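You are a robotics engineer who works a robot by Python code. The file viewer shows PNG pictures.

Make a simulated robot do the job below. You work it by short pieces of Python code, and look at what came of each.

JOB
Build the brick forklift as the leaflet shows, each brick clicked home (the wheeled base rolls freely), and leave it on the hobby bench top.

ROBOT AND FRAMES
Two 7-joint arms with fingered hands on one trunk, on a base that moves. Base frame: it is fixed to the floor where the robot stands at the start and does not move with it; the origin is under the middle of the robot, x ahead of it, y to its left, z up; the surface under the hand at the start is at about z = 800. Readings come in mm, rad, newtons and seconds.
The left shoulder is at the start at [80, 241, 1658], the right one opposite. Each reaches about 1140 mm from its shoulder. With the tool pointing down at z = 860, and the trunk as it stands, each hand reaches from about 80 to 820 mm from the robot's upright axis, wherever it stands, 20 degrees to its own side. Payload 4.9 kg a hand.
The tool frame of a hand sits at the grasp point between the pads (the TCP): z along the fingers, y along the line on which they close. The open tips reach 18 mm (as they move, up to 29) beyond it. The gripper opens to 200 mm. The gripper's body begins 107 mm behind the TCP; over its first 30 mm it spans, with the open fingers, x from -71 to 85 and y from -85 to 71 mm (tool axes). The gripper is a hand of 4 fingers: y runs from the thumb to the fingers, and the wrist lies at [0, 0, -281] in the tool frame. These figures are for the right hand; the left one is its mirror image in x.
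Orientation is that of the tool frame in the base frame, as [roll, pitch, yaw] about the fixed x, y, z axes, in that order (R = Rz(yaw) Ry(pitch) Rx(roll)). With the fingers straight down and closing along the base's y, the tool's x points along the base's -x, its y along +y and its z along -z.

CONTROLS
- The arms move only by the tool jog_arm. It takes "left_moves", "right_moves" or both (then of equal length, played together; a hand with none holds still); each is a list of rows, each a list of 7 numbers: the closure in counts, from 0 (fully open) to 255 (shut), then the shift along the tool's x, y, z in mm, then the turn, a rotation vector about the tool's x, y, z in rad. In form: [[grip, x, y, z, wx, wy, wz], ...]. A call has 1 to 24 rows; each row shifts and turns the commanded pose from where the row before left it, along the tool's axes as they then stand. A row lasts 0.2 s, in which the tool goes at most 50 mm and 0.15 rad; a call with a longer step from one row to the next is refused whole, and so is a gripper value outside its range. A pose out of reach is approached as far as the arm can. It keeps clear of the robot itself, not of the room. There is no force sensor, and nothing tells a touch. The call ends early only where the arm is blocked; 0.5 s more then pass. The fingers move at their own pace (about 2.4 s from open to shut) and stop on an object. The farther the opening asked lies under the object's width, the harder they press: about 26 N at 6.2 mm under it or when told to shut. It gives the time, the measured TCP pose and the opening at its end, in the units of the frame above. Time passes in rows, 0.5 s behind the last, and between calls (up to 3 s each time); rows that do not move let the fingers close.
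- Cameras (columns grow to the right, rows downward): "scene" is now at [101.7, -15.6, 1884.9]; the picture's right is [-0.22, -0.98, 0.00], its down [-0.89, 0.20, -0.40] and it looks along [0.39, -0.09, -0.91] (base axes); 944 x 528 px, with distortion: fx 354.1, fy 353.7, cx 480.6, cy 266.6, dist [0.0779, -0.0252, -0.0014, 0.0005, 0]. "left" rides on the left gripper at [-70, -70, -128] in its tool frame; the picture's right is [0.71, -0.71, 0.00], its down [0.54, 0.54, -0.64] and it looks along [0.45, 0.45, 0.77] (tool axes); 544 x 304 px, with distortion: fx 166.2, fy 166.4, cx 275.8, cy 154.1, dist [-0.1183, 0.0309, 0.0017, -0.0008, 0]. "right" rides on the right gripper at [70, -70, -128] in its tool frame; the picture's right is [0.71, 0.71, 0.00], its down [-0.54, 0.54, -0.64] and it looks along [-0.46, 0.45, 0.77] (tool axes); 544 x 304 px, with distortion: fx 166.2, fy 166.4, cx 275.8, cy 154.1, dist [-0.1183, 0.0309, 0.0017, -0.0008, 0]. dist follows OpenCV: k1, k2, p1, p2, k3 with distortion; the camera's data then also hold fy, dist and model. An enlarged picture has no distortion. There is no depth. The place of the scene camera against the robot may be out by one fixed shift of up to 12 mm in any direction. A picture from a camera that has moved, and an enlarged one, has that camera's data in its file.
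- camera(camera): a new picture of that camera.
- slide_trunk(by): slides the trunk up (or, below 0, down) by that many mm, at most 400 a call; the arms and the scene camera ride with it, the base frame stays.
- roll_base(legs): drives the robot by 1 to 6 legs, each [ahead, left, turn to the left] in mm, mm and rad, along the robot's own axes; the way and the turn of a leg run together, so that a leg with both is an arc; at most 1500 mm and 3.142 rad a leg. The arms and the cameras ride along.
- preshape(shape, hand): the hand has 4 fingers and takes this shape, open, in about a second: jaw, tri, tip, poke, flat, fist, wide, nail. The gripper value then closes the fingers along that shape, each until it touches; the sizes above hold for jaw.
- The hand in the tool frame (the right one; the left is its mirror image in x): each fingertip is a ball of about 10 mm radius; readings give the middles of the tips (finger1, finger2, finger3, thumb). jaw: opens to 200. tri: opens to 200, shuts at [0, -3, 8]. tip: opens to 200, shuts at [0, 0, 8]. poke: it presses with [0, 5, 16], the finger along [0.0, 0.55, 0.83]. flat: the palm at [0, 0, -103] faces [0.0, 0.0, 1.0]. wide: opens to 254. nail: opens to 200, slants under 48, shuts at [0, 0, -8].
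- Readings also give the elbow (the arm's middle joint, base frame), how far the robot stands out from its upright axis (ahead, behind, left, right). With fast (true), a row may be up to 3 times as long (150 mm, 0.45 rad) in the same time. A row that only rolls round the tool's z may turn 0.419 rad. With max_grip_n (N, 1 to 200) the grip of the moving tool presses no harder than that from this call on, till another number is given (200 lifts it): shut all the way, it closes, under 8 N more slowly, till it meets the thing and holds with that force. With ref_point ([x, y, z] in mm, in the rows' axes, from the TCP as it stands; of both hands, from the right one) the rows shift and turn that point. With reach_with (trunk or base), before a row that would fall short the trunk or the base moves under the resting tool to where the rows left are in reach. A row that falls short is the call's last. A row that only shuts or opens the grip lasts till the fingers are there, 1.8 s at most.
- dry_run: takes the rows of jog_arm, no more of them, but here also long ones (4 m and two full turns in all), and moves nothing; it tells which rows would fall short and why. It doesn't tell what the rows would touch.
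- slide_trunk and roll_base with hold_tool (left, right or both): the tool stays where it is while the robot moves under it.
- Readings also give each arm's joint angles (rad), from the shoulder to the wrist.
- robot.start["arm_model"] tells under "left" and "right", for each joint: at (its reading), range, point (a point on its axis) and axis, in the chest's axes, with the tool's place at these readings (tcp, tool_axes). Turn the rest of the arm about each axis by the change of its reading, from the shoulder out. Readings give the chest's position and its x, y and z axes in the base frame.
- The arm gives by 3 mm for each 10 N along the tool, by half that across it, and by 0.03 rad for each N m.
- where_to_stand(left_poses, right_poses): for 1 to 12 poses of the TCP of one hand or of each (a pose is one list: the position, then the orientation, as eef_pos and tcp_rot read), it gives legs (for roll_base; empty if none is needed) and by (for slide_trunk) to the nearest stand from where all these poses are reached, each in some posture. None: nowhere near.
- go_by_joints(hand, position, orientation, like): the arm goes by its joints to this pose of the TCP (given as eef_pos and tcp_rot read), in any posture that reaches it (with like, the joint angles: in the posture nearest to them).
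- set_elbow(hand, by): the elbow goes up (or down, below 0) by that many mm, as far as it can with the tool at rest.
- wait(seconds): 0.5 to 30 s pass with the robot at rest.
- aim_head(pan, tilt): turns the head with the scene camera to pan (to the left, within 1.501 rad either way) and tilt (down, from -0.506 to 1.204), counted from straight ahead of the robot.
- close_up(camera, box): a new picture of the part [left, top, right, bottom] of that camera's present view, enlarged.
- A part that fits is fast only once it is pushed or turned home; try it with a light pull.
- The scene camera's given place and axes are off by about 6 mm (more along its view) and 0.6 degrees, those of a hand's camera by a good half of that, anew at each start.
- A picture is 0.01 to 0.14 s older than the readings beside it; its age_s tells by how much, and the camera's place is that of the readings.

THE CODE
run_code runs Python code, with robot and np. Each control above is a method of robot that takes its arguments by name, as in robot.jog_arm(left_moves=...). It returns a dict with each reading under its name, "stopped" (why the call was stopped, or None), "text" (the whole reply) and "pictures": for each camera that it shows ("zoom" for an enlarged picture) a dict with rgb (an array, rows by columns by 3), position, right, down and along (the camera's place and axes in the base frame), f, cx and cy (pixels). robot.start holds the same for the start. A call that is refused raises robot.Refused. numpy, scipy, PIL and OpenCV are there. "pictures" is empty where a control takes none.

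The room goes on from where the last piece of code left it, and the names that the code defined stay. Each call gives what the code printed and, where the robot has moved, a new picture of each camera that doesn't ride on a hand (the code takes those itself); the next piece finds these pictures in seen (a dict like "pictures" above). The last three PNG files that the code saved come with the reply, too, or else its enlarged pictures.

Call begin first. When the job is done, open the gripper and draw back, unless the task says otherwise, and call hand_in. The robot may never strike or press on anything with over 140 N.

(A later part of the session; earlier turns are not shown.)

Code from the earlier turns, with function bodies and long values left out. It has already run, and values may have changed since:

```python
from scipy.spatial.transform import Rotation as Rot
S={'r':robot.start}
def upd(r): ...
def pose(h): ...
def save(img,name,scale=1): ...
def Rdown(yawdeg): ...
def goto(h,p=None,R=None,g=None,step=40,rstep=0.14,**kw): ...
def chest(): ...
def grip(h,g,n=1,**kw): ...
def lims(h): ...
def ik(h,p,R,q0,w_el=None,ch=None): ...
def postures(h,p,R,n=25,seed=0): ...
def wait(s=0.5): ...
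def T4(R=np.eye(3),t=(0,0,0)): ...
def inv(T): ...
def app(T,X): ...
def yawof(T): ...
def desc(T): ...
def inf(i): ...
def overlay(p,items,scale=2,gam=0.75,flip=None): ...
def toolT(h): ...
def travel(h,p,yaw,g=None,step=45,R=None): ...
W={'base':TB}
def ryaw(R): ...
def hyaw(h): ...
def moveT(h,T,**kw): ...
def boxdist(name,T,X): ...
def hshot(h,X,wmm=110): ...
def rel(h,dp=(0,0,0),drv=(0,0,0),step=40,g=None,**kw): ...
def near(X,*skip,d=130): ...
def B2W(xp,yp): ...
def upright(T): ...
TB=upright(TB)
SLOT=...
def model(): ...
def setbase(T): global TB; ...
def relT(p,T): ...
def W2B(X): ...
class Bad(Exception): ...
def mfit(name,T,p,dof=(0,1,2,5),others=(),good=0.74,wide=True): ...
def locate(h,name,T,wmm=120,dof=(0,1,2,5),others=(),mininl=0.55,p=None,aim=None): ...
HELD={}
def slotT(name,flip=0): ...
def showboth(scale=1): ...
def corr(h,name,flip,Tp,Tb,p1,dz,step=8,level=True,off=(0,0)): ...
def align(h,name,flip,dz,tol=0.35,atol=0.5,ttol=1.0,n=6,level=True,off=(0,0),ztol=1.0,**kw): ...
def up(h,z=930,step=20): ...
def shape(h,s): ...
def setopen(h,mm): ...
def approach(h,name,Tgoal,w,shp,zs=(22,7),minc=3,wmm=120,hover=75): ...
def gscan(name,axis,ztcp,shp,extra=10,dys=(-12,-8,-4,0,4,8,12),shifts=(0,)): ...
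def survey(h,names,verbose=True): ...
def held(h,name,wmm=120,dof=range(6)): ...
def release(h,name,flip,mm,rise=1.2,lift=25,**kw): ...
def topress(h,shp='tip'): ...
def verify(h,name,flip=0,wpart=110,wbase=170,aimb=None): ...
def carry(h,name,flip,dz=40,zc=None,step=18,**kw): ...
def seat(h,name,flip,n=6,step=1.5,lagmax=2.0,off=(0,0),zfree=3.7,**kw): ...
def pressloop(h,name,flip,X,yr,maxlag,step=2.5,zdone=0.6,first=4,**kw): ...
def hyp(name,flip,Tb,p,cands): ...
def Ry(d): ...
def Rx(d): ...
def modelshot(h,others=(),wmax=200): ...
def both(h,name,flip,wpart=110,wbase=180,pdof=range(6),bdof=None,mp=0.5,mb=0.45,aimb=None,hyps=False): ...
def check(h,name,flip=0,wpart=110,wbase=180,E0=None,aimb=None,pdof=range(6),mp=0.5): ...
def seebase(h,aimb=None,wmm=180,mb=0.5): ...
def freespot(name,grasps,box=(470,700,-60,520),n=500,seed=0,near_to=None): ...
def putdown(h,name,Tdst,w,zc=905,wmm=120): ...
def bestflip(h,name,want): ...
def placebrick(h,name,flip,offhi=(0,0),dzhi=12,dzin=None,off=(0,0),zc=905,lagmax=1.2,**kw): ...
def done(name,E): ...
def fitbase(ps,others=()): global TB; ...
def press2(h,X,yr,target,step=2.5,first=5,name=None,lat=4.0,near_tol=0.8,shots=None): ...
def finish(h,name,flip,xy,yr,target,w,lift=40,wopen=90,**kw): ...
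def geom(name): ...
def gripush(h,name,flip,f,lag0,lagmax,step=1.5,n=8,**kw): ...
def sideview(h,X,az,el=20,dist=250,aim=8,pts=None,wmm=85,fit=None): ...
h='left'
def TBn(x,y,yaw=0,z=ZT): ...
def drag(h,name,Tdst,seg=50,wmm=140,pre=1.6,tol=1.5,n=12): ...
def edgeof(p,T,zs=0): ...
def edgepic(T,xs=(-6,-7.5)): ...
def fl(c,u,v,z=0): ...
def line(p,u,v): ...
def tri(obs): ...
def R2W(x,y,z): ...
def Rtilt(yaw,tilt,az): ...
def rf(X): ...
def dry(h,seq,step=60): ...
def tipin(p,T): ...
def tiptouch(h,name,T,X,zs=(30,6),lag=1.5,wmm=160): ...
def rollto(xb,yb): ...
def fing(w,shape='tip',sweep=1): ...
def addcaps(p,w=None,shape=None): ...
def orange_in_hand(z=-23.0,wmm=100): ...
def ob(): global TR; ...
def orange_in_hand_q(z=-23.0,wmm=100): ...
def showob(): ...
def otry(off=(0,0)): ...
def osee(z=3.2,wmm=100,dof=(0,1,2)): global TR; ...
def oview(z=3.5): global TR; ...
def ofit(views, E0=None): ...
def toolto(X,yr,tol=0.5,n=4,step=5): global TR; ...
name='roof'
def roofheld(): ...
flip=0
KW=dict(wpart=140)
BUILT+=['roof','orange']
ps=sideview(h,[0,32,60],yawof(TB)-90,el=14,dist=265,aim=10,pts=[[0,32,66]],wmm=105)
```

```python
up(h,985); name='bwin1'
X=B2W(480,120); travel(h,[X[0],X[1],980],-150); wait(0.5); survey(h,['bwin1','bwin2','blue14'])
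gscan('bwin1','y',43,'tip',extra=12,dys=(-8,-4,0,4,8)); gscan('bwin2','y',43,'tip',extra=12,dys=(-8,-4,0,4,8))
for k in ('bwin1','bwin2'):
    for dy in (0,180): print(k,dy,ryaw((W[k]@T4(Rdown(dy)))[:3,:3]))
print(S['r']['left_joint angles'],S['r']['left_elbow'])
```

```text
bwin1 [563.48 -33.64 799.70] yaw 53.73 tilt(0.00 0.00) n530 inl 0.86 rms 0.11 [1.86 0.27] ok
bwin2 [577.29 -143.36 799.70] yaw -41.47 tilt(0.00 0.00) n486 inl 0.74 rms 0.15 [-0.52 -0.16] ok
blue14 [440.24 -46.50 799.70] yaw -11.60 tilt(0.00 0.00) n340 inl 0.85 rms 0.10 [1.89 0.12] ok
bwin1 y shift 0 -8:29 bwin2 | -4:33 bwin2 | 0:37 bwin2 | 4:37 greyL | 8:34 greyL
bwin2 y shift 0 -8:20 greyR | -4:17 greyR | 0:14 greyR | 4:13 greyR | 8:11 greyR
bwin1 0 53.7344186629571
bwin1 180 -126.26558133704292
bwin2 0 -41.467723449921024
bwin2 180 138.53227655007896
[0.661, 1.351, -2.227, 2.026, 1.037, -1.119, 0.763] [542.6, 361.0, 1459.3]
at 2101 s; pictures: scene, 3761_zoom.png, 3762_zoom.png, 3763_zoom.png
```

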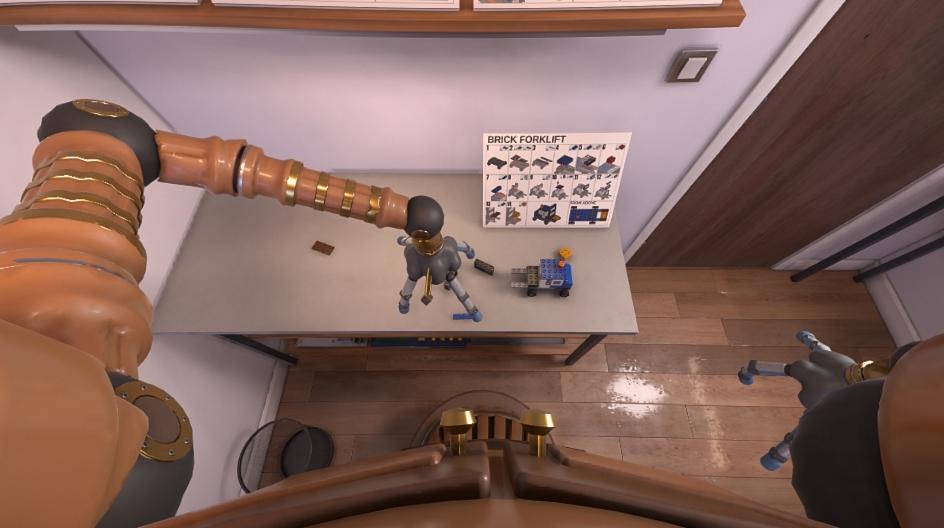

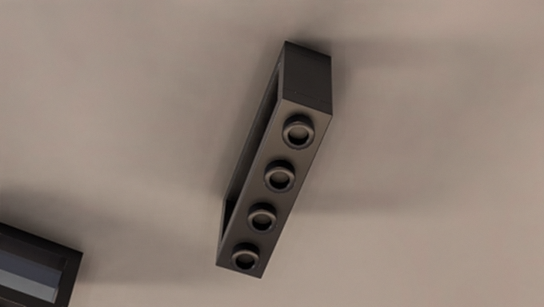

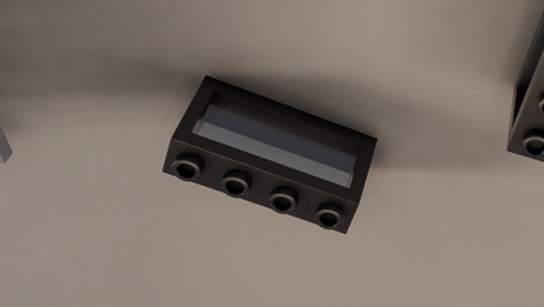

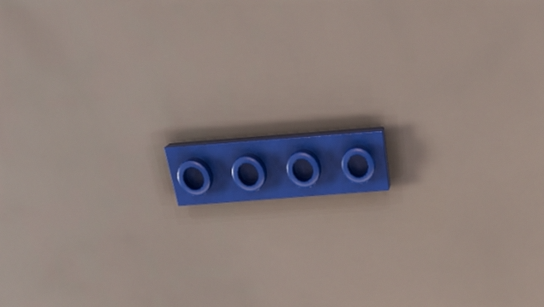

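```python
def picktip2(h,name,Tgoal,w,f=6,wmm=140,zs=(28,10),minc=3,ctol=0.5):
    T,p,dp=approach(h,name,Tgoal,w,'tip',wmm=wmm,zs=zs,minc=minc)
    rel(h,[dp[0],dp[1],dp[2]-zs[-1]],step=3); oth=near(T[:3,3],name)
    for k in range(5):
        wait(0.5); T,i,p=locate(h,name,T,wmm,others=oth); e=(inv(p['toolv'])@T@Tgoal)[:3,3]; print('down',desc(relT(p,T)),inf(i),e)
        if abs(e[0])<ctol and abs(e[1])<1.2 and abs(e[2])<1.0 or k==4: break
        rel(h,p['toolv'][:3,:3]@e*0.8)
    grip(h,255,3,max_grip_n=f); wait(1.5)
    for k in range(5):
        o=S['r'][h+'_opening']; wait(0.5)
        if abs(S['r'][h+'_opening']-o)<0.3: break
    T,i,p=locate(h,name,T,wmm,others=oth,dof=range(6),mininl=0.5); print('shut',desc(relT(p,T)),inf(i),S['r'][h+'_opening'],S['r'][h+'_fingertips']); HELD[h]=inv(p['toolv'])@T
    rel(h,[0,0,10],step=3); wait(1); a=held(h,name,wmm); p,nm,T=S['last']
    save(overlay(p,[(name,T,(0,255,0))],scale=1),'z.png')
    if T[2,3]<806: raise Bad('not lifted')
    return T
T=picktip2(h,name,T4(Rdown(180),[0,0,43]),76,f=6)
flip=bestflip(h,name,0); KW=dict(wpart=140); up(h,990,step=10)
E,Tp,Tb,p1=carry(h,name,flip,zc=990,**KW); showboth()
```

```text
clear [(37.1, 'bwin2'), (42.8, 'greyL'), (62.6, 'blue14')]
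q [0.616, 1.26, -2.129, 1.785, 1.101, -1.131, 0.977]
seen [563.56 -32.84 799.70] yaw 53.72 tilt(0.00 0.00) n529 inl 0.85 rms 0.10
 servo [563.25 -33.16 800.48] yaw 53.61 tilt(0.00 0.00) n509 inl 0.85 rms 0.11 err [-0.48  0.54  2.61] [-0.1  -0.11 -0.27]
 servo [562.53 -33.74 799.92] yaw 53.68 tilt(0.00 0.00) n514 inl 0.87 rms 0.11 err [-0.43  0.05  0.02] [-0.08 -0.08 -0.29]
 servo [563.82 -32.28 799.49] yaw 53.64 tilt(0.00 0.00) n509 inl 0.83 rms 0.12 err [ 0.64  0.17 -0.88] [0.24 0.07 0.04]
 servo [564.04 -35.06 800.82] yaw 53.67 tilt(0.00 0.00) n510 inl 0.85 rms 0.12 err [-0.61 -0.67  0.86] [0.29 0.01 0.03]
 servo [563.39 -33.24 799.81] yaw 53.60 tilt(0.00 0.00) n509 inl 0.85 rms 0.12 err [-0.35 -0.01 -0.66] [-0.35  0.09  0.01]
down [-0.33 1.33 -42.76] yaw 179.98 tilt(-0.28 -0.08) n520 inl 0.84 rms 0.12 [ 0.54  1.26 -0.23]
down [0.09 0.58 -43.23] yaw 179.97 tilt(-0.36 -0.11) n516 inl 0.84 rms 0.13 [0.18 0.5  0.23]
shut [0.05 -0.59 -42.80] yaw 179.88 tilt(-0.44 -0.09) n483 inl 0.82 rms 0.13 59.7 [[-114.8, 0.7, 7.3], [-0.1, 38.8, 7.8], [116.4, 0.7, 5.7], [1.1, -40.4, 7.6]]
held [0.14 -0.81 -42.55] yaw 179.95 tilt(-0.21 0.05) n484 inl 0.84 rms 0.12 z 810.8 59.7
clear at slot [(13.7, 'roof'), (13.7, 'wwin4'), (17.6, 'slope'), (22.2, 'orange')] yaw 75.66884561354742
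q [0.023, 1.433, -2.142, 1.555, 1.415, -0.99, -1.534]
  slot [0.97 1.98 89.82] yaw -0.01 tilt(0.22 0.03) | p 483 0.78 | b 2383 0.64 [487.4 -321.3 831.7] 75.5 | hz -42.79 o 59.7
at 2129 s; pictures: scene, z.png
```

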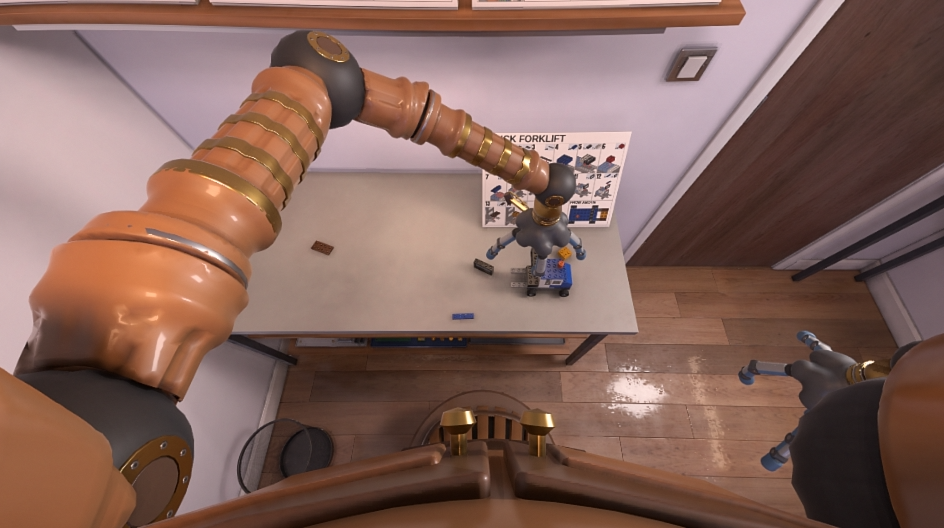

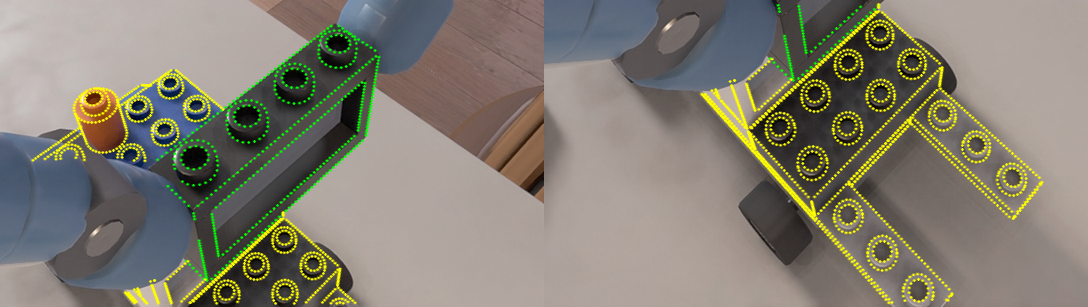

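```python
print(W2B(np.array(S['r']['left_elbow'])))
corr(h,name,flip,Tp,Tb,p1,30,step=10)
E,Tp,Tb,p1=align(h,name,flip,30,tol=1.0,atol=0.8,ttol=1.0,n=2,ztol=2,**KW)
corr(h,name,flip,Tp,Tb,p1,12,step=5)
E,Tp,Tb,p1=align(h,name,flip,12,tol=1.0,atol=0.6,ttol=1.0,n=2,ztol=2,**KW)
S['E']=align(h,name,flip,5.8,n=6,tol=0.4,atol=0.4,**KW)
E,Tp,Tb,p1=seat(h,name,flip,n=4,lagmax=1.0,**KW); showboth()
```

```text
[ 521.91  217.59 1501.3 ]
  slot [0.91 2.03 30.66] yaw 0.05 tilt(-0.43 -0.12) | p 484 0.79 | b 3275 0.65 [488.1 -320.5 832.7] 75.4 | hz -42.50 o 59.7
  slot [0.38 -0.61 30.82] yaw 0.01 tilt(0.02 0.23) | p 484 0.80 | b 3429 0.65 [486.9 -321.0 832.0] 75.5 | hz -42.50 o 59.7
  slot [-0.55 -0.02 11.36] yaw 0.08 tilt(-0.09 -0.36) | p 483 0.77 | b 3582 0.68 [487.5 -320.3 832.5] 75.5 | hz -42.57 o 59.7
  slot [-0.57 -0.07 11.49] yaw 0.08 tilt(-0.11 -0.36) | p 483 0.75 | b 3580 0.68 [487.5 -320.3 832.5] 75.4 | hz -42.56 o 59.7
  slot [-0.47 0.23 5.86] yaw -0.43 tilt(0.34 -0.05) | p 484 0.79 | b 3356 0.71 [486.7 -319.3 832.6] 75.4 | hz -42.54 o 59.7
  slot [0.14 0.27 5.95] yaw 0.02 tilt(-0.27 0.02) | p 484 0.77 | b 3403 0.70 [487.5 -320.3 833.1] 75.5 | hz -42.49 o 59.7
  slot [-0.02 -0.63 4.87] yaw 0.03 tilt(-0.30 -0.05) | p 483 0.78 | b 3396 0.70 [488.6 -319.8 832.0] 75.4 | hz -42.62 o 59.7
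      lag 0.6
  slot [-0.17 0.11 3.20] yaw -0.13 tilt(-0.10 -0.12) | p 483 0.79 | b 3503 0.67 [487.9 -319.2 832.6] 75.7 | hz -42.41 o 59.4
      lag 0.2
  slot [-0.20 0.18 2.80] yaw -0.08 tilt(0.26 -0.19) | p 485 0.81 | b 3343 0.68 [487.6 -321.1 832.8] 75.6 | hz -41.95 o 59.7
      lag 0.8
  slot [-0.24 0.23 2.56] yaw -0.05 tilt(0.51 -0.32) | p 487 0.79 | b 3343 0.69 [487.4 -320.3 831.8] 75.5 | hz -41.72 o 59.9
      lag 1.8
at 2140 s; pictures: scene, z.png
```

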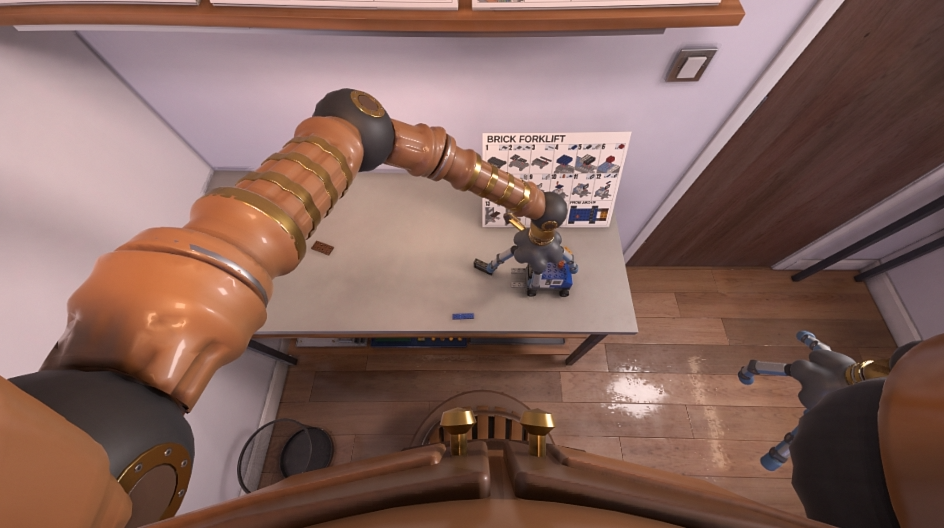

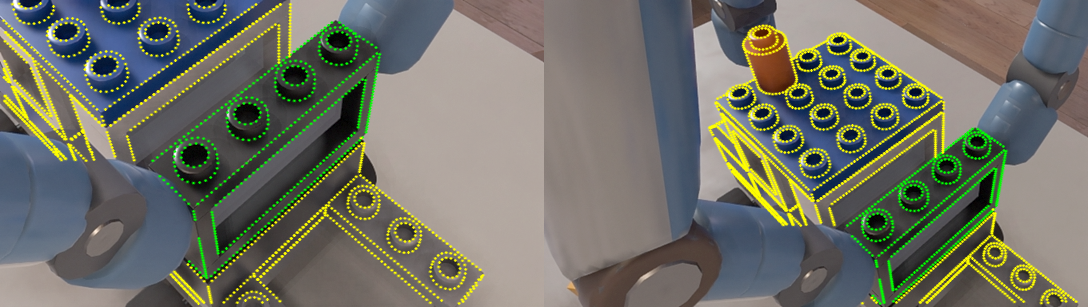

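```python
E=release(h,name,flip,78,rise=1.5,lift=45,**KW)[0]; showboth()
up(h,1000); shape(h,'jaw'); grip(h,255,2,max_grip_n=200)
X=B2W(560,60); travel(h,[X[0],X[1],1020],yawof(TB)-20); wait(1)
W[name]=TB@slotT(name,flip)@T4(t=[0,0,2.8])
# right hand: four tips shut, tilted, one finger lowest
def Rhold(az,tilt,roll):
    """tool axes in the model frame: the hand lies toward azimuth az, tilted from the vertical; roll 0 = thumb lowest"""
    return Rtilt(az+90+roll,tilt,az+180)
for roll in (0,90,180,270):
    Rm=Rhold(135,55,roll); Tt=TB@T4(Rm,[-12,14,95]); cam_=app(inv(TB)@Tt,[70,-70,-128])
    ps_=postures('right',Tt[:3,3],Tt[:3,:3],n=14); print(roll,'cam',cam_,'y axis',Rm[:,1])
    for m,q,el in ps_[:2]: print('    ',round(m,2),q,W2B(el))
print(S['r']['right_joint angles'],hyaw('right'))
```

```text
slot [-0.25 0.17 2.44] yaw -0.08 tilt(0.58 -0.51) | p 523 0.80 | b 3069 0.73 [486.8 -321.6 831.7] 75.6 | hz -86.19 o 76.4
0 cam [-65.03 166.03 111.08] y axis [ 0.41 -0.41  0.82]
     0.72 [-0.49 -0.4   0.58  1.84 -2.07  0.95  1.98] [ -35.18 -330.36 1155.29]
     0.72 [-0.39 -0.38  0.53  1.84 -2.09  1.    1.95] [ -33.74 -312.38 1151.62]
90 cam [-164.03   67.03  111.08] y axis [ 0.71  0.71 -0.  ]
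     0.72 [-0.58 -0.43  0.63  1.84 -2.06  0.91  0.44] [ -35.64 -349.06 1159.67]
     0.72 [-0.57 -0.42  0.63  1.84 -2.06  0.92  0.43] [ -35.63 -346.63 1159.06]
180 cam [-107.25   10.25  225.76] y axis [-0.41  0.41 -0.82]
     0.72 [-0.08 -0.33  0.34  1.84 -2.14  1.1  -1.26] [ -25.57 -265.68 1144.63]
     0.72 [-0.08 -0.33  0.33  1.84 -2.14  1.11 -1.27] [ -25.33 -264.67 1144.52]
270 cam [ -8.25 109.25 225.76] y axis [-0.71 -0.71  0.  ]
     0.72 [-0.02 -0.32  0.3   1.84  0.99 -1.12  0.29] [ -23.48 -257.15 1143.78]
     0.72 [ 0.04 -0.32  0.25  1.84  0.98 -1.14  0.28] [ -21.17 -248.79 1143.06]
[1.857, 1.756, -2.557, 2.117, 1.126, -0.654, -0.607] -47.30365905314557
at 2156 s; pictures: scene, z.png
```

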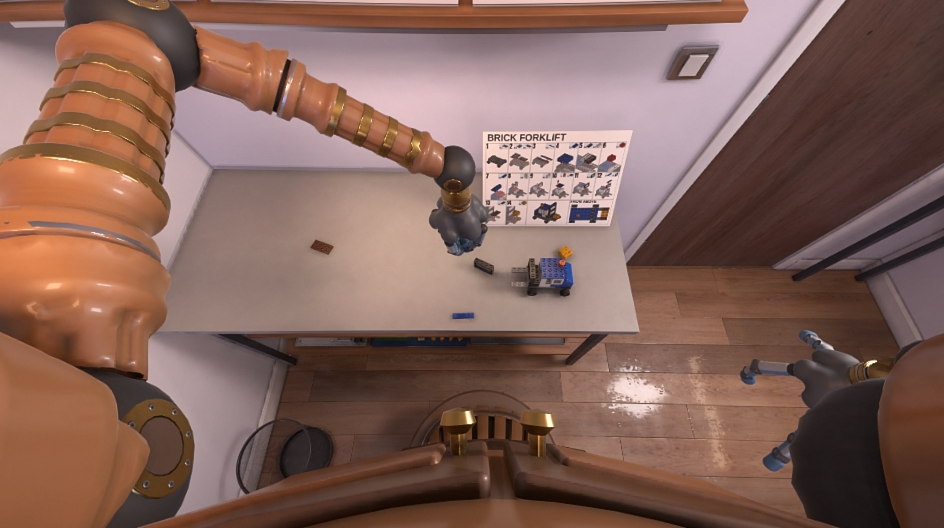

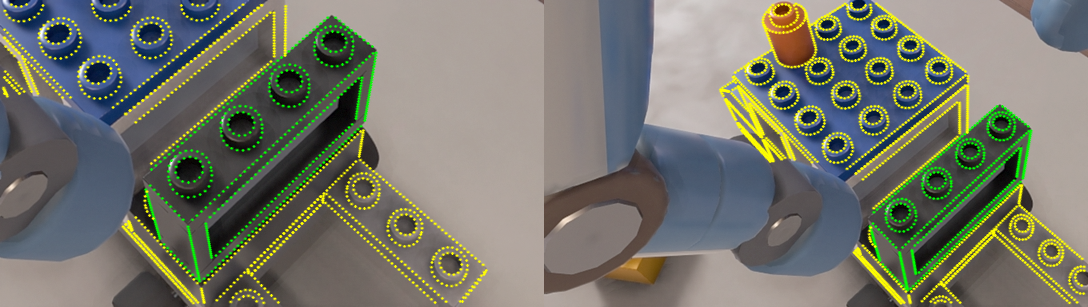

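```python
shape('right','jaw'); grip('right',255,2,max_grip_n=200); wait(1.5)
RH=Rhold(135,55,0); THUMB=np.array([0,-9.5,8.5]); POCK=np.array([-16,16,81.3])
def holdT(dz=0,back=0): return TB@T4(RH,POCK-RH@THUMB+[0,0,dz]-RH[:,2]*back)
Tt=holdT(55,30); X=B2W(330,-480)
dry('right',[([X[0],X[1],1040],Rdown(-55)),(Tt[:3,3],Tt[:3,:3])])
goto('right',[X[0],X[1],1040],Rdown(-55),step=30); r=goto('right',Tt[:3,3],Tt[:3,:3],step=20); wait(0.5)
print(r['stopped'],r['right_joint angles'],W2B(np.array(r['right_elbow'])),r['right_fingertips'])
def rsee(wmm=190,aim=(0,20,50),extra=(),dof=(0,1,2,5)):
    wait(0.5); p=hshot('right',app(TB,aim),wmm); oth=[(k,W[k]) for k in extra]
    Tb,ib=mfit(model(),TB,p,dof,others=oth,good=0.62,wide=False); t=app(inv(Tb)@p['toolv'],THUMB); S['rs']=(p,Tb)
    return t,Tb,ib,p
t,Tb,ib,p=rsee(extra=[name]); print(t,desc(Tb),inf(ib)); save(overlay(p,[(model(),Tb,(255,255,0))],scale=2),'z.png')
```

```text
10 every row is in reach
right fingertips at the last pose, as now bent (base frame): [[448.0, -337.0, 993.0], [458.0, -339.0, 1002.0], [456.0, -349.0, 993.0], [447.0, -346.0, 984.0]]
None [1.744, 1.058, -2.403, 2.051, 0.871, -0.262, -0.237] [  45.42 -614.54 1332.7 ] [[6.1, 1.3, 9.3], [-1.0, 12.5, 9.7], [-7.2, 1.1, 9.0], [-0.1, -10.1, 8.5]]
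[-33.74  34.49 153.09] [489.12 -321.32 831.26] yaw 75.50 tilt(0.00 0.00) n2513 inl 0.64 rms 0.17
at 2172 s; pictures: scene, z.png
```

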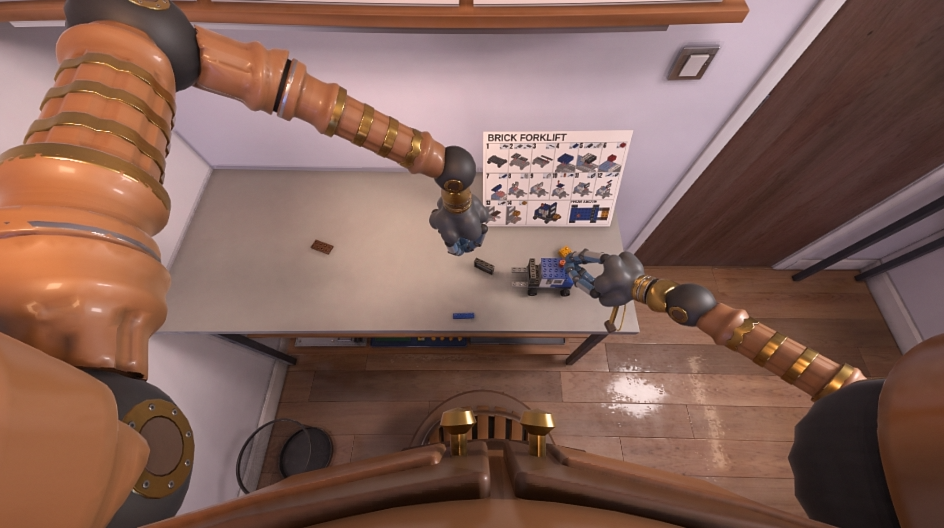

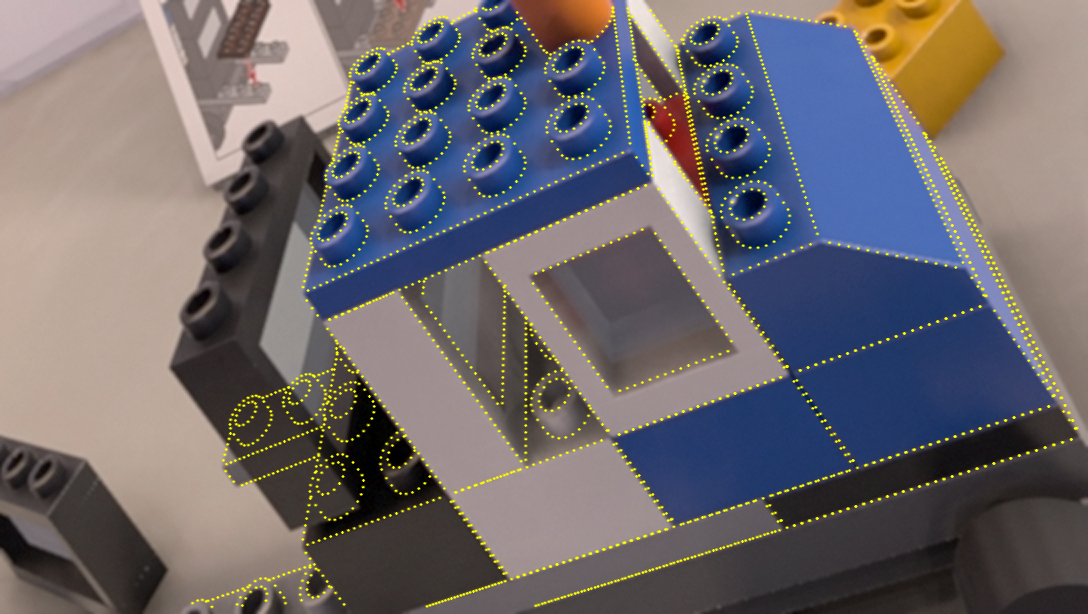

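```python
def handsph(hh,T,w,shp):
    f=list(fing(w,shp)); sx=1 if hh=='right' else -1
    f+=[(np.array([0,0,-140.]),72),(np.array([70*sx,-70,-135.]),24),(np.array([45*sx,-45,-170.]),22),(np.array([0,0,-220.]),45),(np.array([0,0,-281.]),50)]
    return app(T,[c for c,r in f]),np.array([r for c,r in f])
def gap(A,B): return float((np.linalg.norm(A[0][:,None]-B[0][None],axis=2)-A[1][:,None]-B[1][None]).min())
LP=[handsph('left',T4(Rdown(-45),[56,0,z]),0,'jaw') for z in (86,124,131)]
LP2=[handsph('left',T4(Rdown(25),[100,0,z]),w,'tip') for z,w in ((38,36),(54,0))]
res=[]
for az in (90,100,110,120,135):
  for tilt in (45,55):
    for cx,cy in [(-16,16),(0,16),(-16,25),(-8,24),(-24,24)]:
        Rm=Rhold(az,tilt,0); zc={16:81.3,25:82.5,24:83.9}[cy]; Tm=T4(Rm,np.array([cx,cy,zc])-Rm@THUMB); A=handsph('right',Tm,0,'jaw')
        co=float((boxdist('orange',T4(t=SLOT['orange']),A[0])-A[1]).min())
        res.append((az,tilt,cx,cy,round(co,1),round(min(gap(A,B) for B in LP)),round(min(gap(A,B) for B in LP2))))
for r_ in res:
    if r_[4]>2: print(r_)
```

```text
(90, 45, -8, 24, 3.9, -11, 0)
(90, 55, -16, 25, 5.1, -2, 6)
(90, 55, -8, 24, 7.1, -8, -1)
(90, 55, -24, 24, 5.2, 2, 14)
(100, 45, -8, 24, 4.1, -7, 8)
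(100, 55, -16, 25, 5.4, 3, 18)
(100, 55, -8, 24, 5.5, -3, 10)
(100, 55, -24, 24, 5.3, 8, 25)
(110, 45, -16, 25, 3.1, 4, 26)
(110, 45, -8, 24, 2.6, -3, 18)
(110, 45, -24, 24, 2.3, 9, 33)
(110, 55, -16, 25, 4.8, 7, 30)
(110, 55, -8, 24, 3.9, 0, 22)
(110, 55, -24, 24, 4.0, 13, 37)
(120, 45, -16, 25, 2.2, 8, 32)
(120, 55, -16, 25, 3.4, 11, 37)
(120, 55, -8, 24, 2.6, 4, 32)
(120, 55, -24, 24, 2.6, 17, 38)
at 2172 s; pictures: none, as the robot has not moved
```

```python
RH=Rhold(114,60,0); POCK=np.array([-24,24,84.0]); THUMB=np.array([0,-10.0,8.5])
A=handsph('right',T4(RH,POCK-RH@THUMB),0,'jaw'); print((boxdist('orange',T4(t=SLOT['orange']),A[0])-A[1]).min(),[gap(A,B) for B in LP+LP2])
def rhold(lagt=2.5,extra=(),zs=(25,5)):
    for za in zs:
        for k in range(4):
            t,Tb,ib,p=rsee(extra=extra)
            if ib['inl']<0.45: save(overlay(p,[(model(),Tb,(255,0,0))],scale=2),'z.png'); raise Bad('right fit '+inf(ib))
            Tt=upright(Tb)@T4(RH,POCK+[0,0,za]-RH@THUMB); dp=Tt[:3,3]-p['toolv'][:3,3]; drv=Rot.from_matrix(Tt[:3,:3]@p['toolv'][:3,:3].T).as_rotvec()
            if np.abs(dp).max()<(2 if za>10 else 1.0) and np.abs(drv).max()<0.03: break
            rel('right',dp,drv,step=10 if za>10 else 5)
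    t0=t; cum=0; log=[]
    for k in range(10):
        s=4 if k==0 else 1.5; rel('right',[0,0,-s],step=1.6); cum+=s; t,Tb,ib,p=rsee(extra=extra); lag=t[2]-t0[2]+cum
        log.append('(%.1f %.1f %.1f lag %.1f th %s)'%(*t,lag,S['r']['right_fingertips'][3][1:]))
        if lag>lagt-0.5 or t[2]<POCK[2]-6: break
    S['rlag']=lag; S['rcum']=cum; print('rhold',t0,' '.join(log),inf(ib)); save(overlay(p,[(model(),Tb,(255,255,0))],scale=2),'z.png')
def rfree(): rel('right',[0,0,S['rcum']+2],step=2.5); rel('right',TB[:3,:3]@(np.array([0,0,25.])-RH[:,2]*40),step=12)
rhold(2.5,extra=[name])
```

```text
3.9571160500426767 [15.15137812217742, 26.355667429511023, 28.13562763865852, 38.901269542985006, 41.69199152741814]
rhold [-25.51  19.02 100.91] (-26.0 18.2 94.1 lag -2.8 th [-10.1, 8.5]) (-25.8 18.0 92.2 lag -3.2 th [-10.1, 8.5]) (-26.7 18.1 90.6 lag -3.3 th [-10.1, 8.5]) (-26.4 18.0 89.7 lag -2.7 th [-10.1, 8.5]) (-26.4 18.0 88.3 lag -2.6 th [-10.1, 8.5]) (-26.2 18.0 86.4 lag -3.0 th [-10.1, 8.5]) (-26.0 17.9 85.6 lag -2.3 th [-10.1, 8.5]) (-26.2 17.9 84.7 lag -1.7 th [-10.1, 8.5]) (-26.3 17.9 84.5 lag -0.4 th [-10.1, 8.5]) (-26.5 18.0 84.0 lag 0.6 th [-10.1, 8.5]) n1876 inl 0.55 rms 0.19
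at 2192 s; pictures: scene, z.png
```

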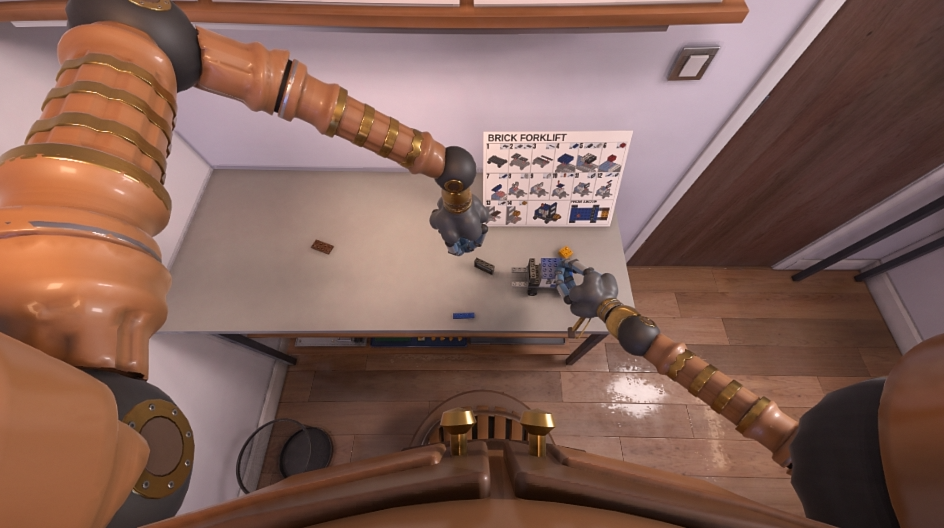

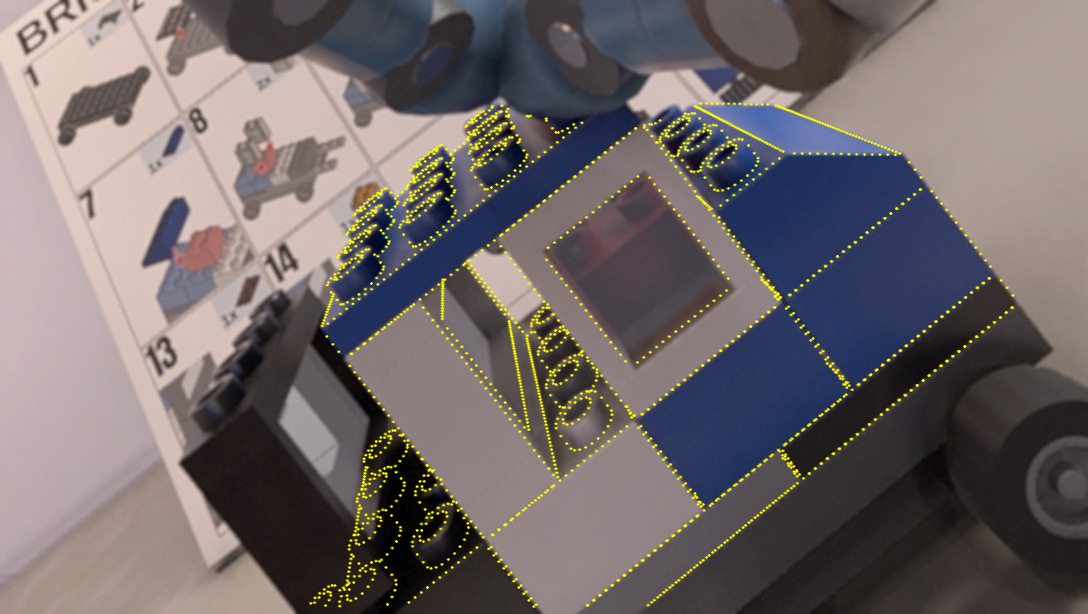

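```python
r=S['r']; print(r['right_joint angles'],W2B(np.array(r['right_elbow']))); p,Tb=S['rs']; print(desc(Tb)); M=inv(Tb)@p['toolv']; print(M, RH)
A=handsph('right',M,0,'jaw'); print('orange gap',(boxdist('orange',T4(t=SLOT['orange']),A[0])-A[1]).min(),[gap(A,B) for B in LP+LP2])
pz=hshot('left',app(TB,[-10,10,80]),170); save(overlay(pz,[],scale=2),'z.png')
import dis; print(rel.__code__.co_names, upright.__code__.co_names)
```

```text
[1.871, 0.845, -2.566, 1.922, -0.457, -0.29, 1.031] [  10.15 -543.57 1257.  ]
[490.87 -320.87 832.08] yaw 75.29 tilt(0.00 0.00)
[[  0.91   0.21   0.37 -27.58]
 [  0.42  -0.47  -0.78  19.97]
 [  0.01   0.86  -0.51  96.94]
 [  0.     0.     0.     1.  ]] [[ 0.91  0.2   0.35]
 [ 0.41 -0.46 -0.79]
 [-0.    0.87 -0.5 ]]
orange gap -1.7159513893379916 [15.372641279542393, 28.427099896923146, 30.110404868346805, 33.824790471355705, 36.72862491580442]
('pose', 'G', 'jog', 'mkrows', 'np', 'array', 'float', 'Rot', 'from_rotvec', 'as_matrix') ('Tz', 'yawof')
at 2192 s; pictures: z.png
```

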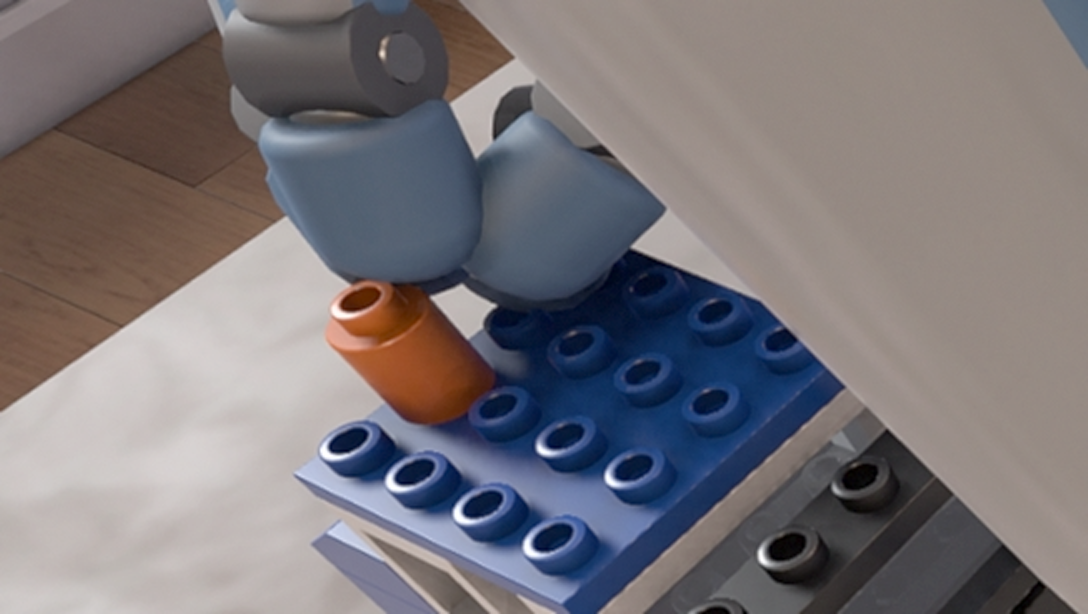

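```python
rel('right',[0,0,6],step=2); rel('right',TB[:3,:3]@(np.array([0,0,15.])-RH[:,2]*30),step=8)
print(S['r']['right_joint angles'],W2B(np.array(S['r']['right_elbow'])))
r=upd(robot.set_elbow(hand='right',by=130)); print(r['right_joint angles'],W2B(np.array(r['right_elbow'])))
Tt=holdT(0); q,e,pts=ik('right',Tt[:3,3],Tt[:3,:3],np.array(r['right_joint angles'])); print(q,e,W2B(pts[3]))
dry('right',[(Tt[:3,3],Tt[:3,:3])],step=20)
```

```text
[1.866, 0.853, -2.566, 1.934, -0.449, -0.302, 1.031] [  14.05 -547.23 1256.3 ]
[1.866, 0.852, -2.566, 1.934, -0.449, -0.302, 1.031] [  14.05 -547.23 1256.3 ]
[ 1.86  0.85 -2.56  1.92 -0.44 -0.29  1.02] 8.127717711506419 [  15.24 -545.97 1256.78]
1 right hand would fall short: row 1 (row 1: joint 1, 3 at its end (1 is at the shoulder); short by 8.0 mm and 0.017 rad; another posture of the arm reaches the last pose; with reach_with the robot looks for a place from which the rows are in reach)
right fingertips at the last pose, as now bent (base frame): [[464.0, -331.0, 925.0], [471.0, -337.0, 934.0], [466.0, -345.0, 925.0], [460.0, -339.0, 91
at 2194 s; pictures: scene
```

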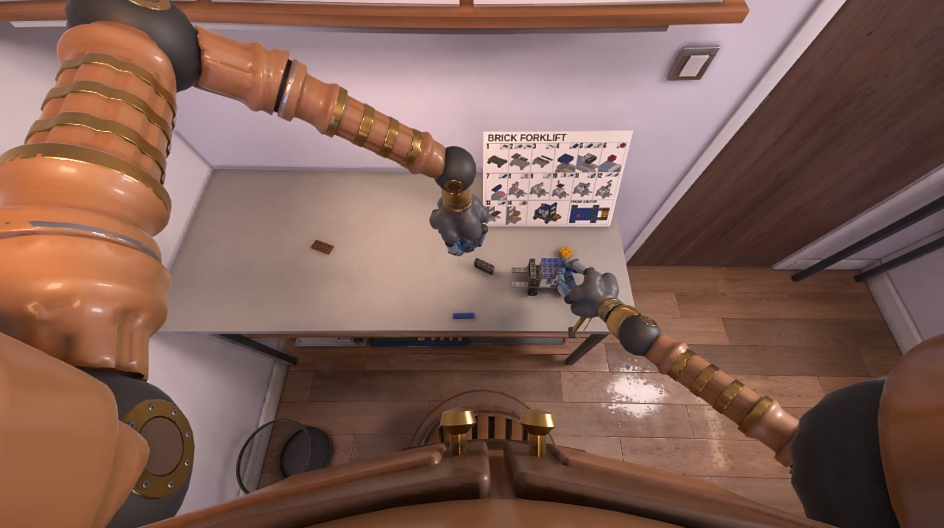

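```python
rel('right',[0,0,30],step=4); r=rel('right',[0,0,50],step=12); print(r['right_joint angles'],app(inv(TB),pose('right')[0]))
cp,cR=chest(); L=lims('right')
def margin(hh,T,dz=0,dx=0,q0=None):
    L=lims(hh); best=None
    for s in ([1.3,1.3,-2.1,2.0,0.8,-0.4,-0.2],[1.0,1.3,-2.1,1.8,1.1,-1.1,0.0]):
        q,e,pts=ik(hh,T[:3,3],T[:3,:3],np.array(s if q0 is None else q0,float),ch=(cp+[0,0,dz]+cR[:,0]*dx,cR))
        m=np.minimum(q-L[:,0],L[:,1]-q).min()
        if best is None or m-e>best[0]: best=(round(m-e,2),q,W2B(pts[3]))
    return best
for dz,dx in [(0,0),(-100,0),(-170,0),(0,-80),(-100,-60),(-170,-50)]:
    print(dz,dx,margin('right',holdT(0),dz,dx)); print('      L',margin('left',TB@T4(Rdown(-45),[56,0,130]),dz,dx,q0=[0,1.3,-2,1.4,1.3,-1.1,-2.3]))
```

```text
[1.703, 1.033, -2.531, 2.14, -0.471, -0.485, 1.229] [-28.43  17.87 178.69]
0 0 (np.float64(-8.17), array([ 1.86,  0.85, -2.56,  1.92, -0.44, -0.29,  1.02]), array([  15.34, -546.19, 1256.62]))
      L (np.float64(0.53), array([ 0.04,  1.3 , -2.03,  1.48,  1.31, -1.1 , -2.37]), array([ 506.2,  224.2, 1439.8]))
-100 0 (np.float64(0.01), array([ 1.86,  0.96, -2.53,  2.18, -0.28, -0.46,  0.92]), array([   6.52, -579.96, 1194.59]))
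      L (np.float64(0.62), array([ 0.09,  1.42, -1.95,  1.63,  1.38, -1.21, -2.33]), array([ 520.99,  246.16, 1396.25]))
-170 0 (np.float64(0.01), array([ 1.86,  1.01, -2.45,  2.34, -0.11, -0.56,  0.81]), array([   4.39, -595.91, 1145.42]))
      L (np.float64(0.67), array([ 0.13,  1.46, -1.84,  1.71,  1.42, -1.33, -2.33]), array([ 524.16,  262.18, 1348.62]))
0 -80 (np.float64(0.03), array([ 1.8 ,  0.72, -2.39,  1.81, -0.06, -0.28,  0.62]), array([ -31.76, -510.87, 1222.02]))
      L (np.float64(0.4), array([-0.01,  1.31, -2.03,  1.24,  1.45, -1.06, -2.6 ]), array([ 426.94,  200.89, 1447.33]))
-100 -60 (np.float64(0.01), array([ 1.86,  0.82, -2.38,  2.09,  0.08, -0.46,  0.53]), array([ -37.27, -541.75, 1151.13]))
      L (np.float64(0.51), array([ 0.08,  1.39, -1.9 ,  1.47,  1.41, -1.23, -2.49]), array([ 458.91,  240.3 , 1385.96]))
-170 -50 (np.float64(0.01), array([ 1.86,  0.88, -2.32,  2.27,  0.15, -0.59,  0.52]), array([ -31.61, -561.86, 1101.66]))
      L (np.float64(0.54), array([ 0.13,  1.41, -1.77,  1.58,  1.41, -1.37, -2.46]), array([ 471.26,  259.74, 1329.8 ]))
at 2197 s; pictures: scene
```

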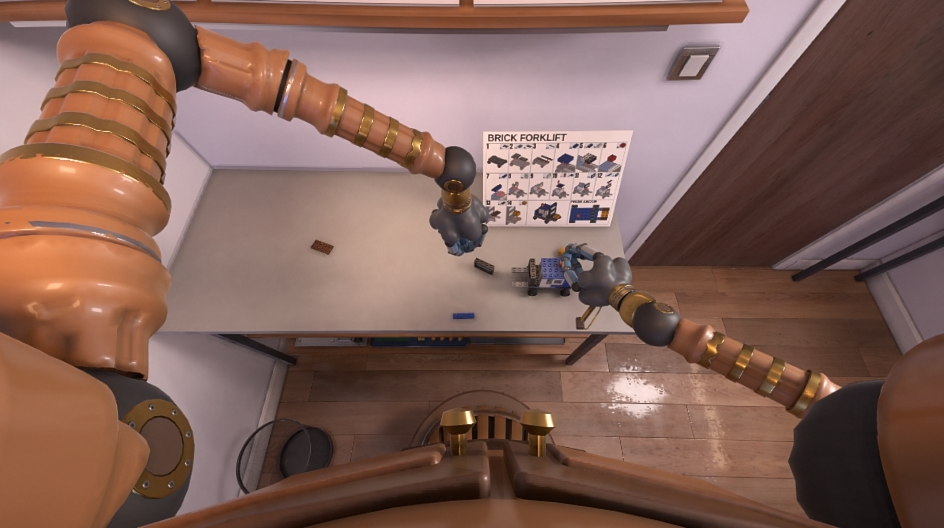

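```python
r=upd(robot.slide_trunk(by=-130,hold_tool='both')); print(r['stopped'],r['chest position'],r['right_eef_pos'],r['left_eef_pos'])
r=upd(robot.roll_base(legs=[[-50,0,0]],hold_tool='both')); print(r['stopped'],r['robot x, y, heading'],r['right_eef_pos'],r['left_eef_pos'],r['right_joint angles'])
r=upd(robot.set_elbow(hand='right',by=60)); print(r['right_joint angles'],W2B(np.array(r['right_elbow'])),r['left_joint angles'],W2B(np.array(r['left_elbow'])))
Tt=holdT(-5); dry('right',[(Tt[:3,3],Tt[:3,:3])],step=20); print(ik('right',Tt[:3,3],Tt[:3,:3],np.array(r['right_joint angles']))[:2])
```

```text
None [4.9, -2.1, 1450.0] [463.3, -344.9, 1011.6] [558.7, -78.2, 1018.7]
None [-50.4, 16.8, -0.239] [463.7, -345.0, 1010.4] [559.5, -78.7, 1017.5] [1.503, 1.246, -2.307, 2.347, -0.182, -0.663, 1.244]
[1.358, 1.396, -2.375, 2.353, -0.363, -0.724, 1.574] [ 152.84 -658.29 1338.8 ] [0.452, 1.749, -2.068, 1.885, 1.585, -1.044, -2.108] [ 446.52  401.6  1506.8 ]
5 every row is in reach
right fingertips at the last pose, as now bent (base frame): [[463.0, -332.0, 921.0], [470.0, -338.0, 930.0], [465.0, -346.0, 921.0], [459.0, -340.0, 912.0]]
(array([ 1.49,  1.14, -2.44,  2.17, -0.46, -0.6 ,  1.41]), np.float64(0.0009429092569440613))
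at 2203 s; pictures: scene
```

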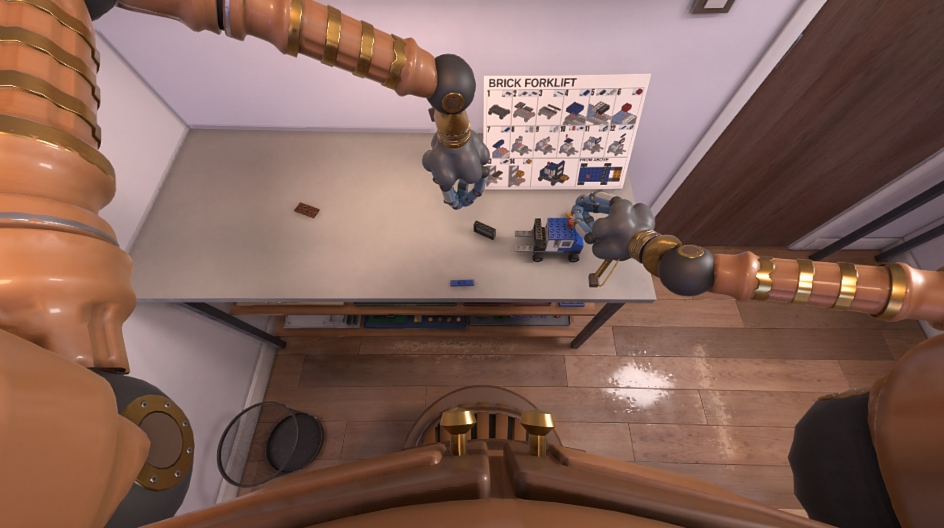

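```python
rhold(2.5,extra=[name]); print(S['r']['right_joint angles'])
Tl=TB@T4(Rdown(-45),[56,0,86]); Th=TB@T4(Rdown(-45),[56,0,135])
dry('left',[(Th[:3,3],Th[:3,:3]),(Tl[:3,3],Tl[:3,:3])],step=30)
```

```text
rhold [-24.23  24.58  89.35] (-24.1 23.9 84.5 lag -0.8 th [-10.1, 8.5]) (-24.1 24.0 84.2 lag 0.3 th [-10.1, 8.5]) (-24.2 24.1 83.9 lag 1.5 th [-7.8, 9.4]) (-24.3 24.1 83.4 lag 2.6 th [-9.3, 8.6]) n1839 inl 0.52 rms 0.20
[1.408, 1.213, -2.471, 2.185, -0.56, -0.672, 1.585]
9 every row is in reach
left fingertips at the last pose, as now bent (base frame): [[509.0, -263.0, 908.0], [496.0, -260.0, 908.0], [493.0, -272.0, 909.0], [505.0, -275.0, 909.0]]
at 2214 s; pictures: scene, z.png
```

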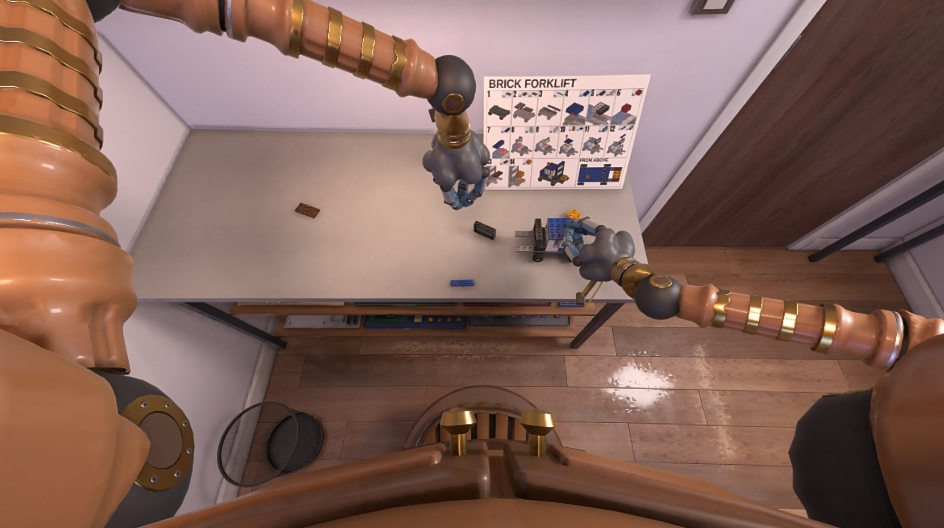

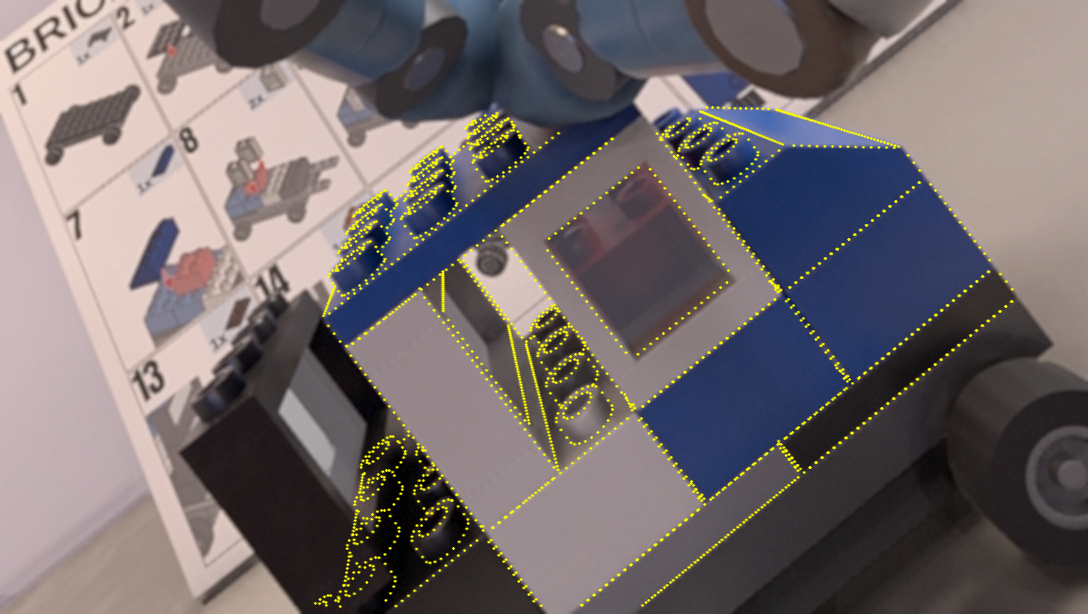

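```python
_addcaps1=addcaps
def addcaps(p,w=None,shape=None):
    o=_addcaps1(p,w,shape); c=p['cam']
    if c!='scene':
        o2='right' if c=='left' else 'left'; To=toolT(o2); sh=S['r'][o2+'_shape']
        if np.linalg.norm(To[:3,3]-p['toolv'][:3,3])<260 and sh in('jaw','tip','nail'):
            p['caps']=list(p.get('caps',[]))+[(app(To,x),r+3) for x,r in fing(S['r'][o2+'_opening'],sh)]
    return o
moveT(h,Th,step=20); print(S['r']['left_joint angles'])
press2(h,[56,0,68+2.5+18.5+4],-45,8.0,step=1.6,first=5,name=name,lat=3.5)
t,Tb,ib,p=rsee(extra=[name]); print('right thumb',t)
setopen(h,90); E=verify(h,name,flip,**KW)
pz=hshot('right',app(TB,[50,32,35]),90); save(overlay(pz,[],scale=2,gam=0.55),'y.png')
```

```text
[0.045, 1.602, -2.053, 1.571, 1.6, -1.089, -2.426]
  press from [56.31 -0.19 92.72] (56.4 0.7 z90.39 lag2.7 0.72) (56.5 0.1 z89.70 lag3.6 0.70) (56.1 -0.3 z89.00 lag4.5 0.71) (56.1 -0.6 z88.38 lag5.5 0.72) (56.1 -0.5 z88.31 lag7.0 0.71) (56.2 -0.5 z88.29 lag8.6 0.73)
right thumb [-24.21  23.05  82.8 ]
  slot [0.11 -0.54 0.53] yaw -0.17 tilt(-0.01 0.43) | p 532 0.88 | b 3339 0.74 [486.9 -325.4 832.8] 75.2 | hz -82.31 o 90.7
VERIFY bwin1 [0.13 -0.56 0.57] yaw -0.19 tilt(0.12 0.27) corner heights [0.74 0.44 0.7  0.41] n1064 inl 0.80 rms 0.13 n3462 inl 0.76 rms 0.13
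at 2248 s; pictures: scene, z.png, y.png
```

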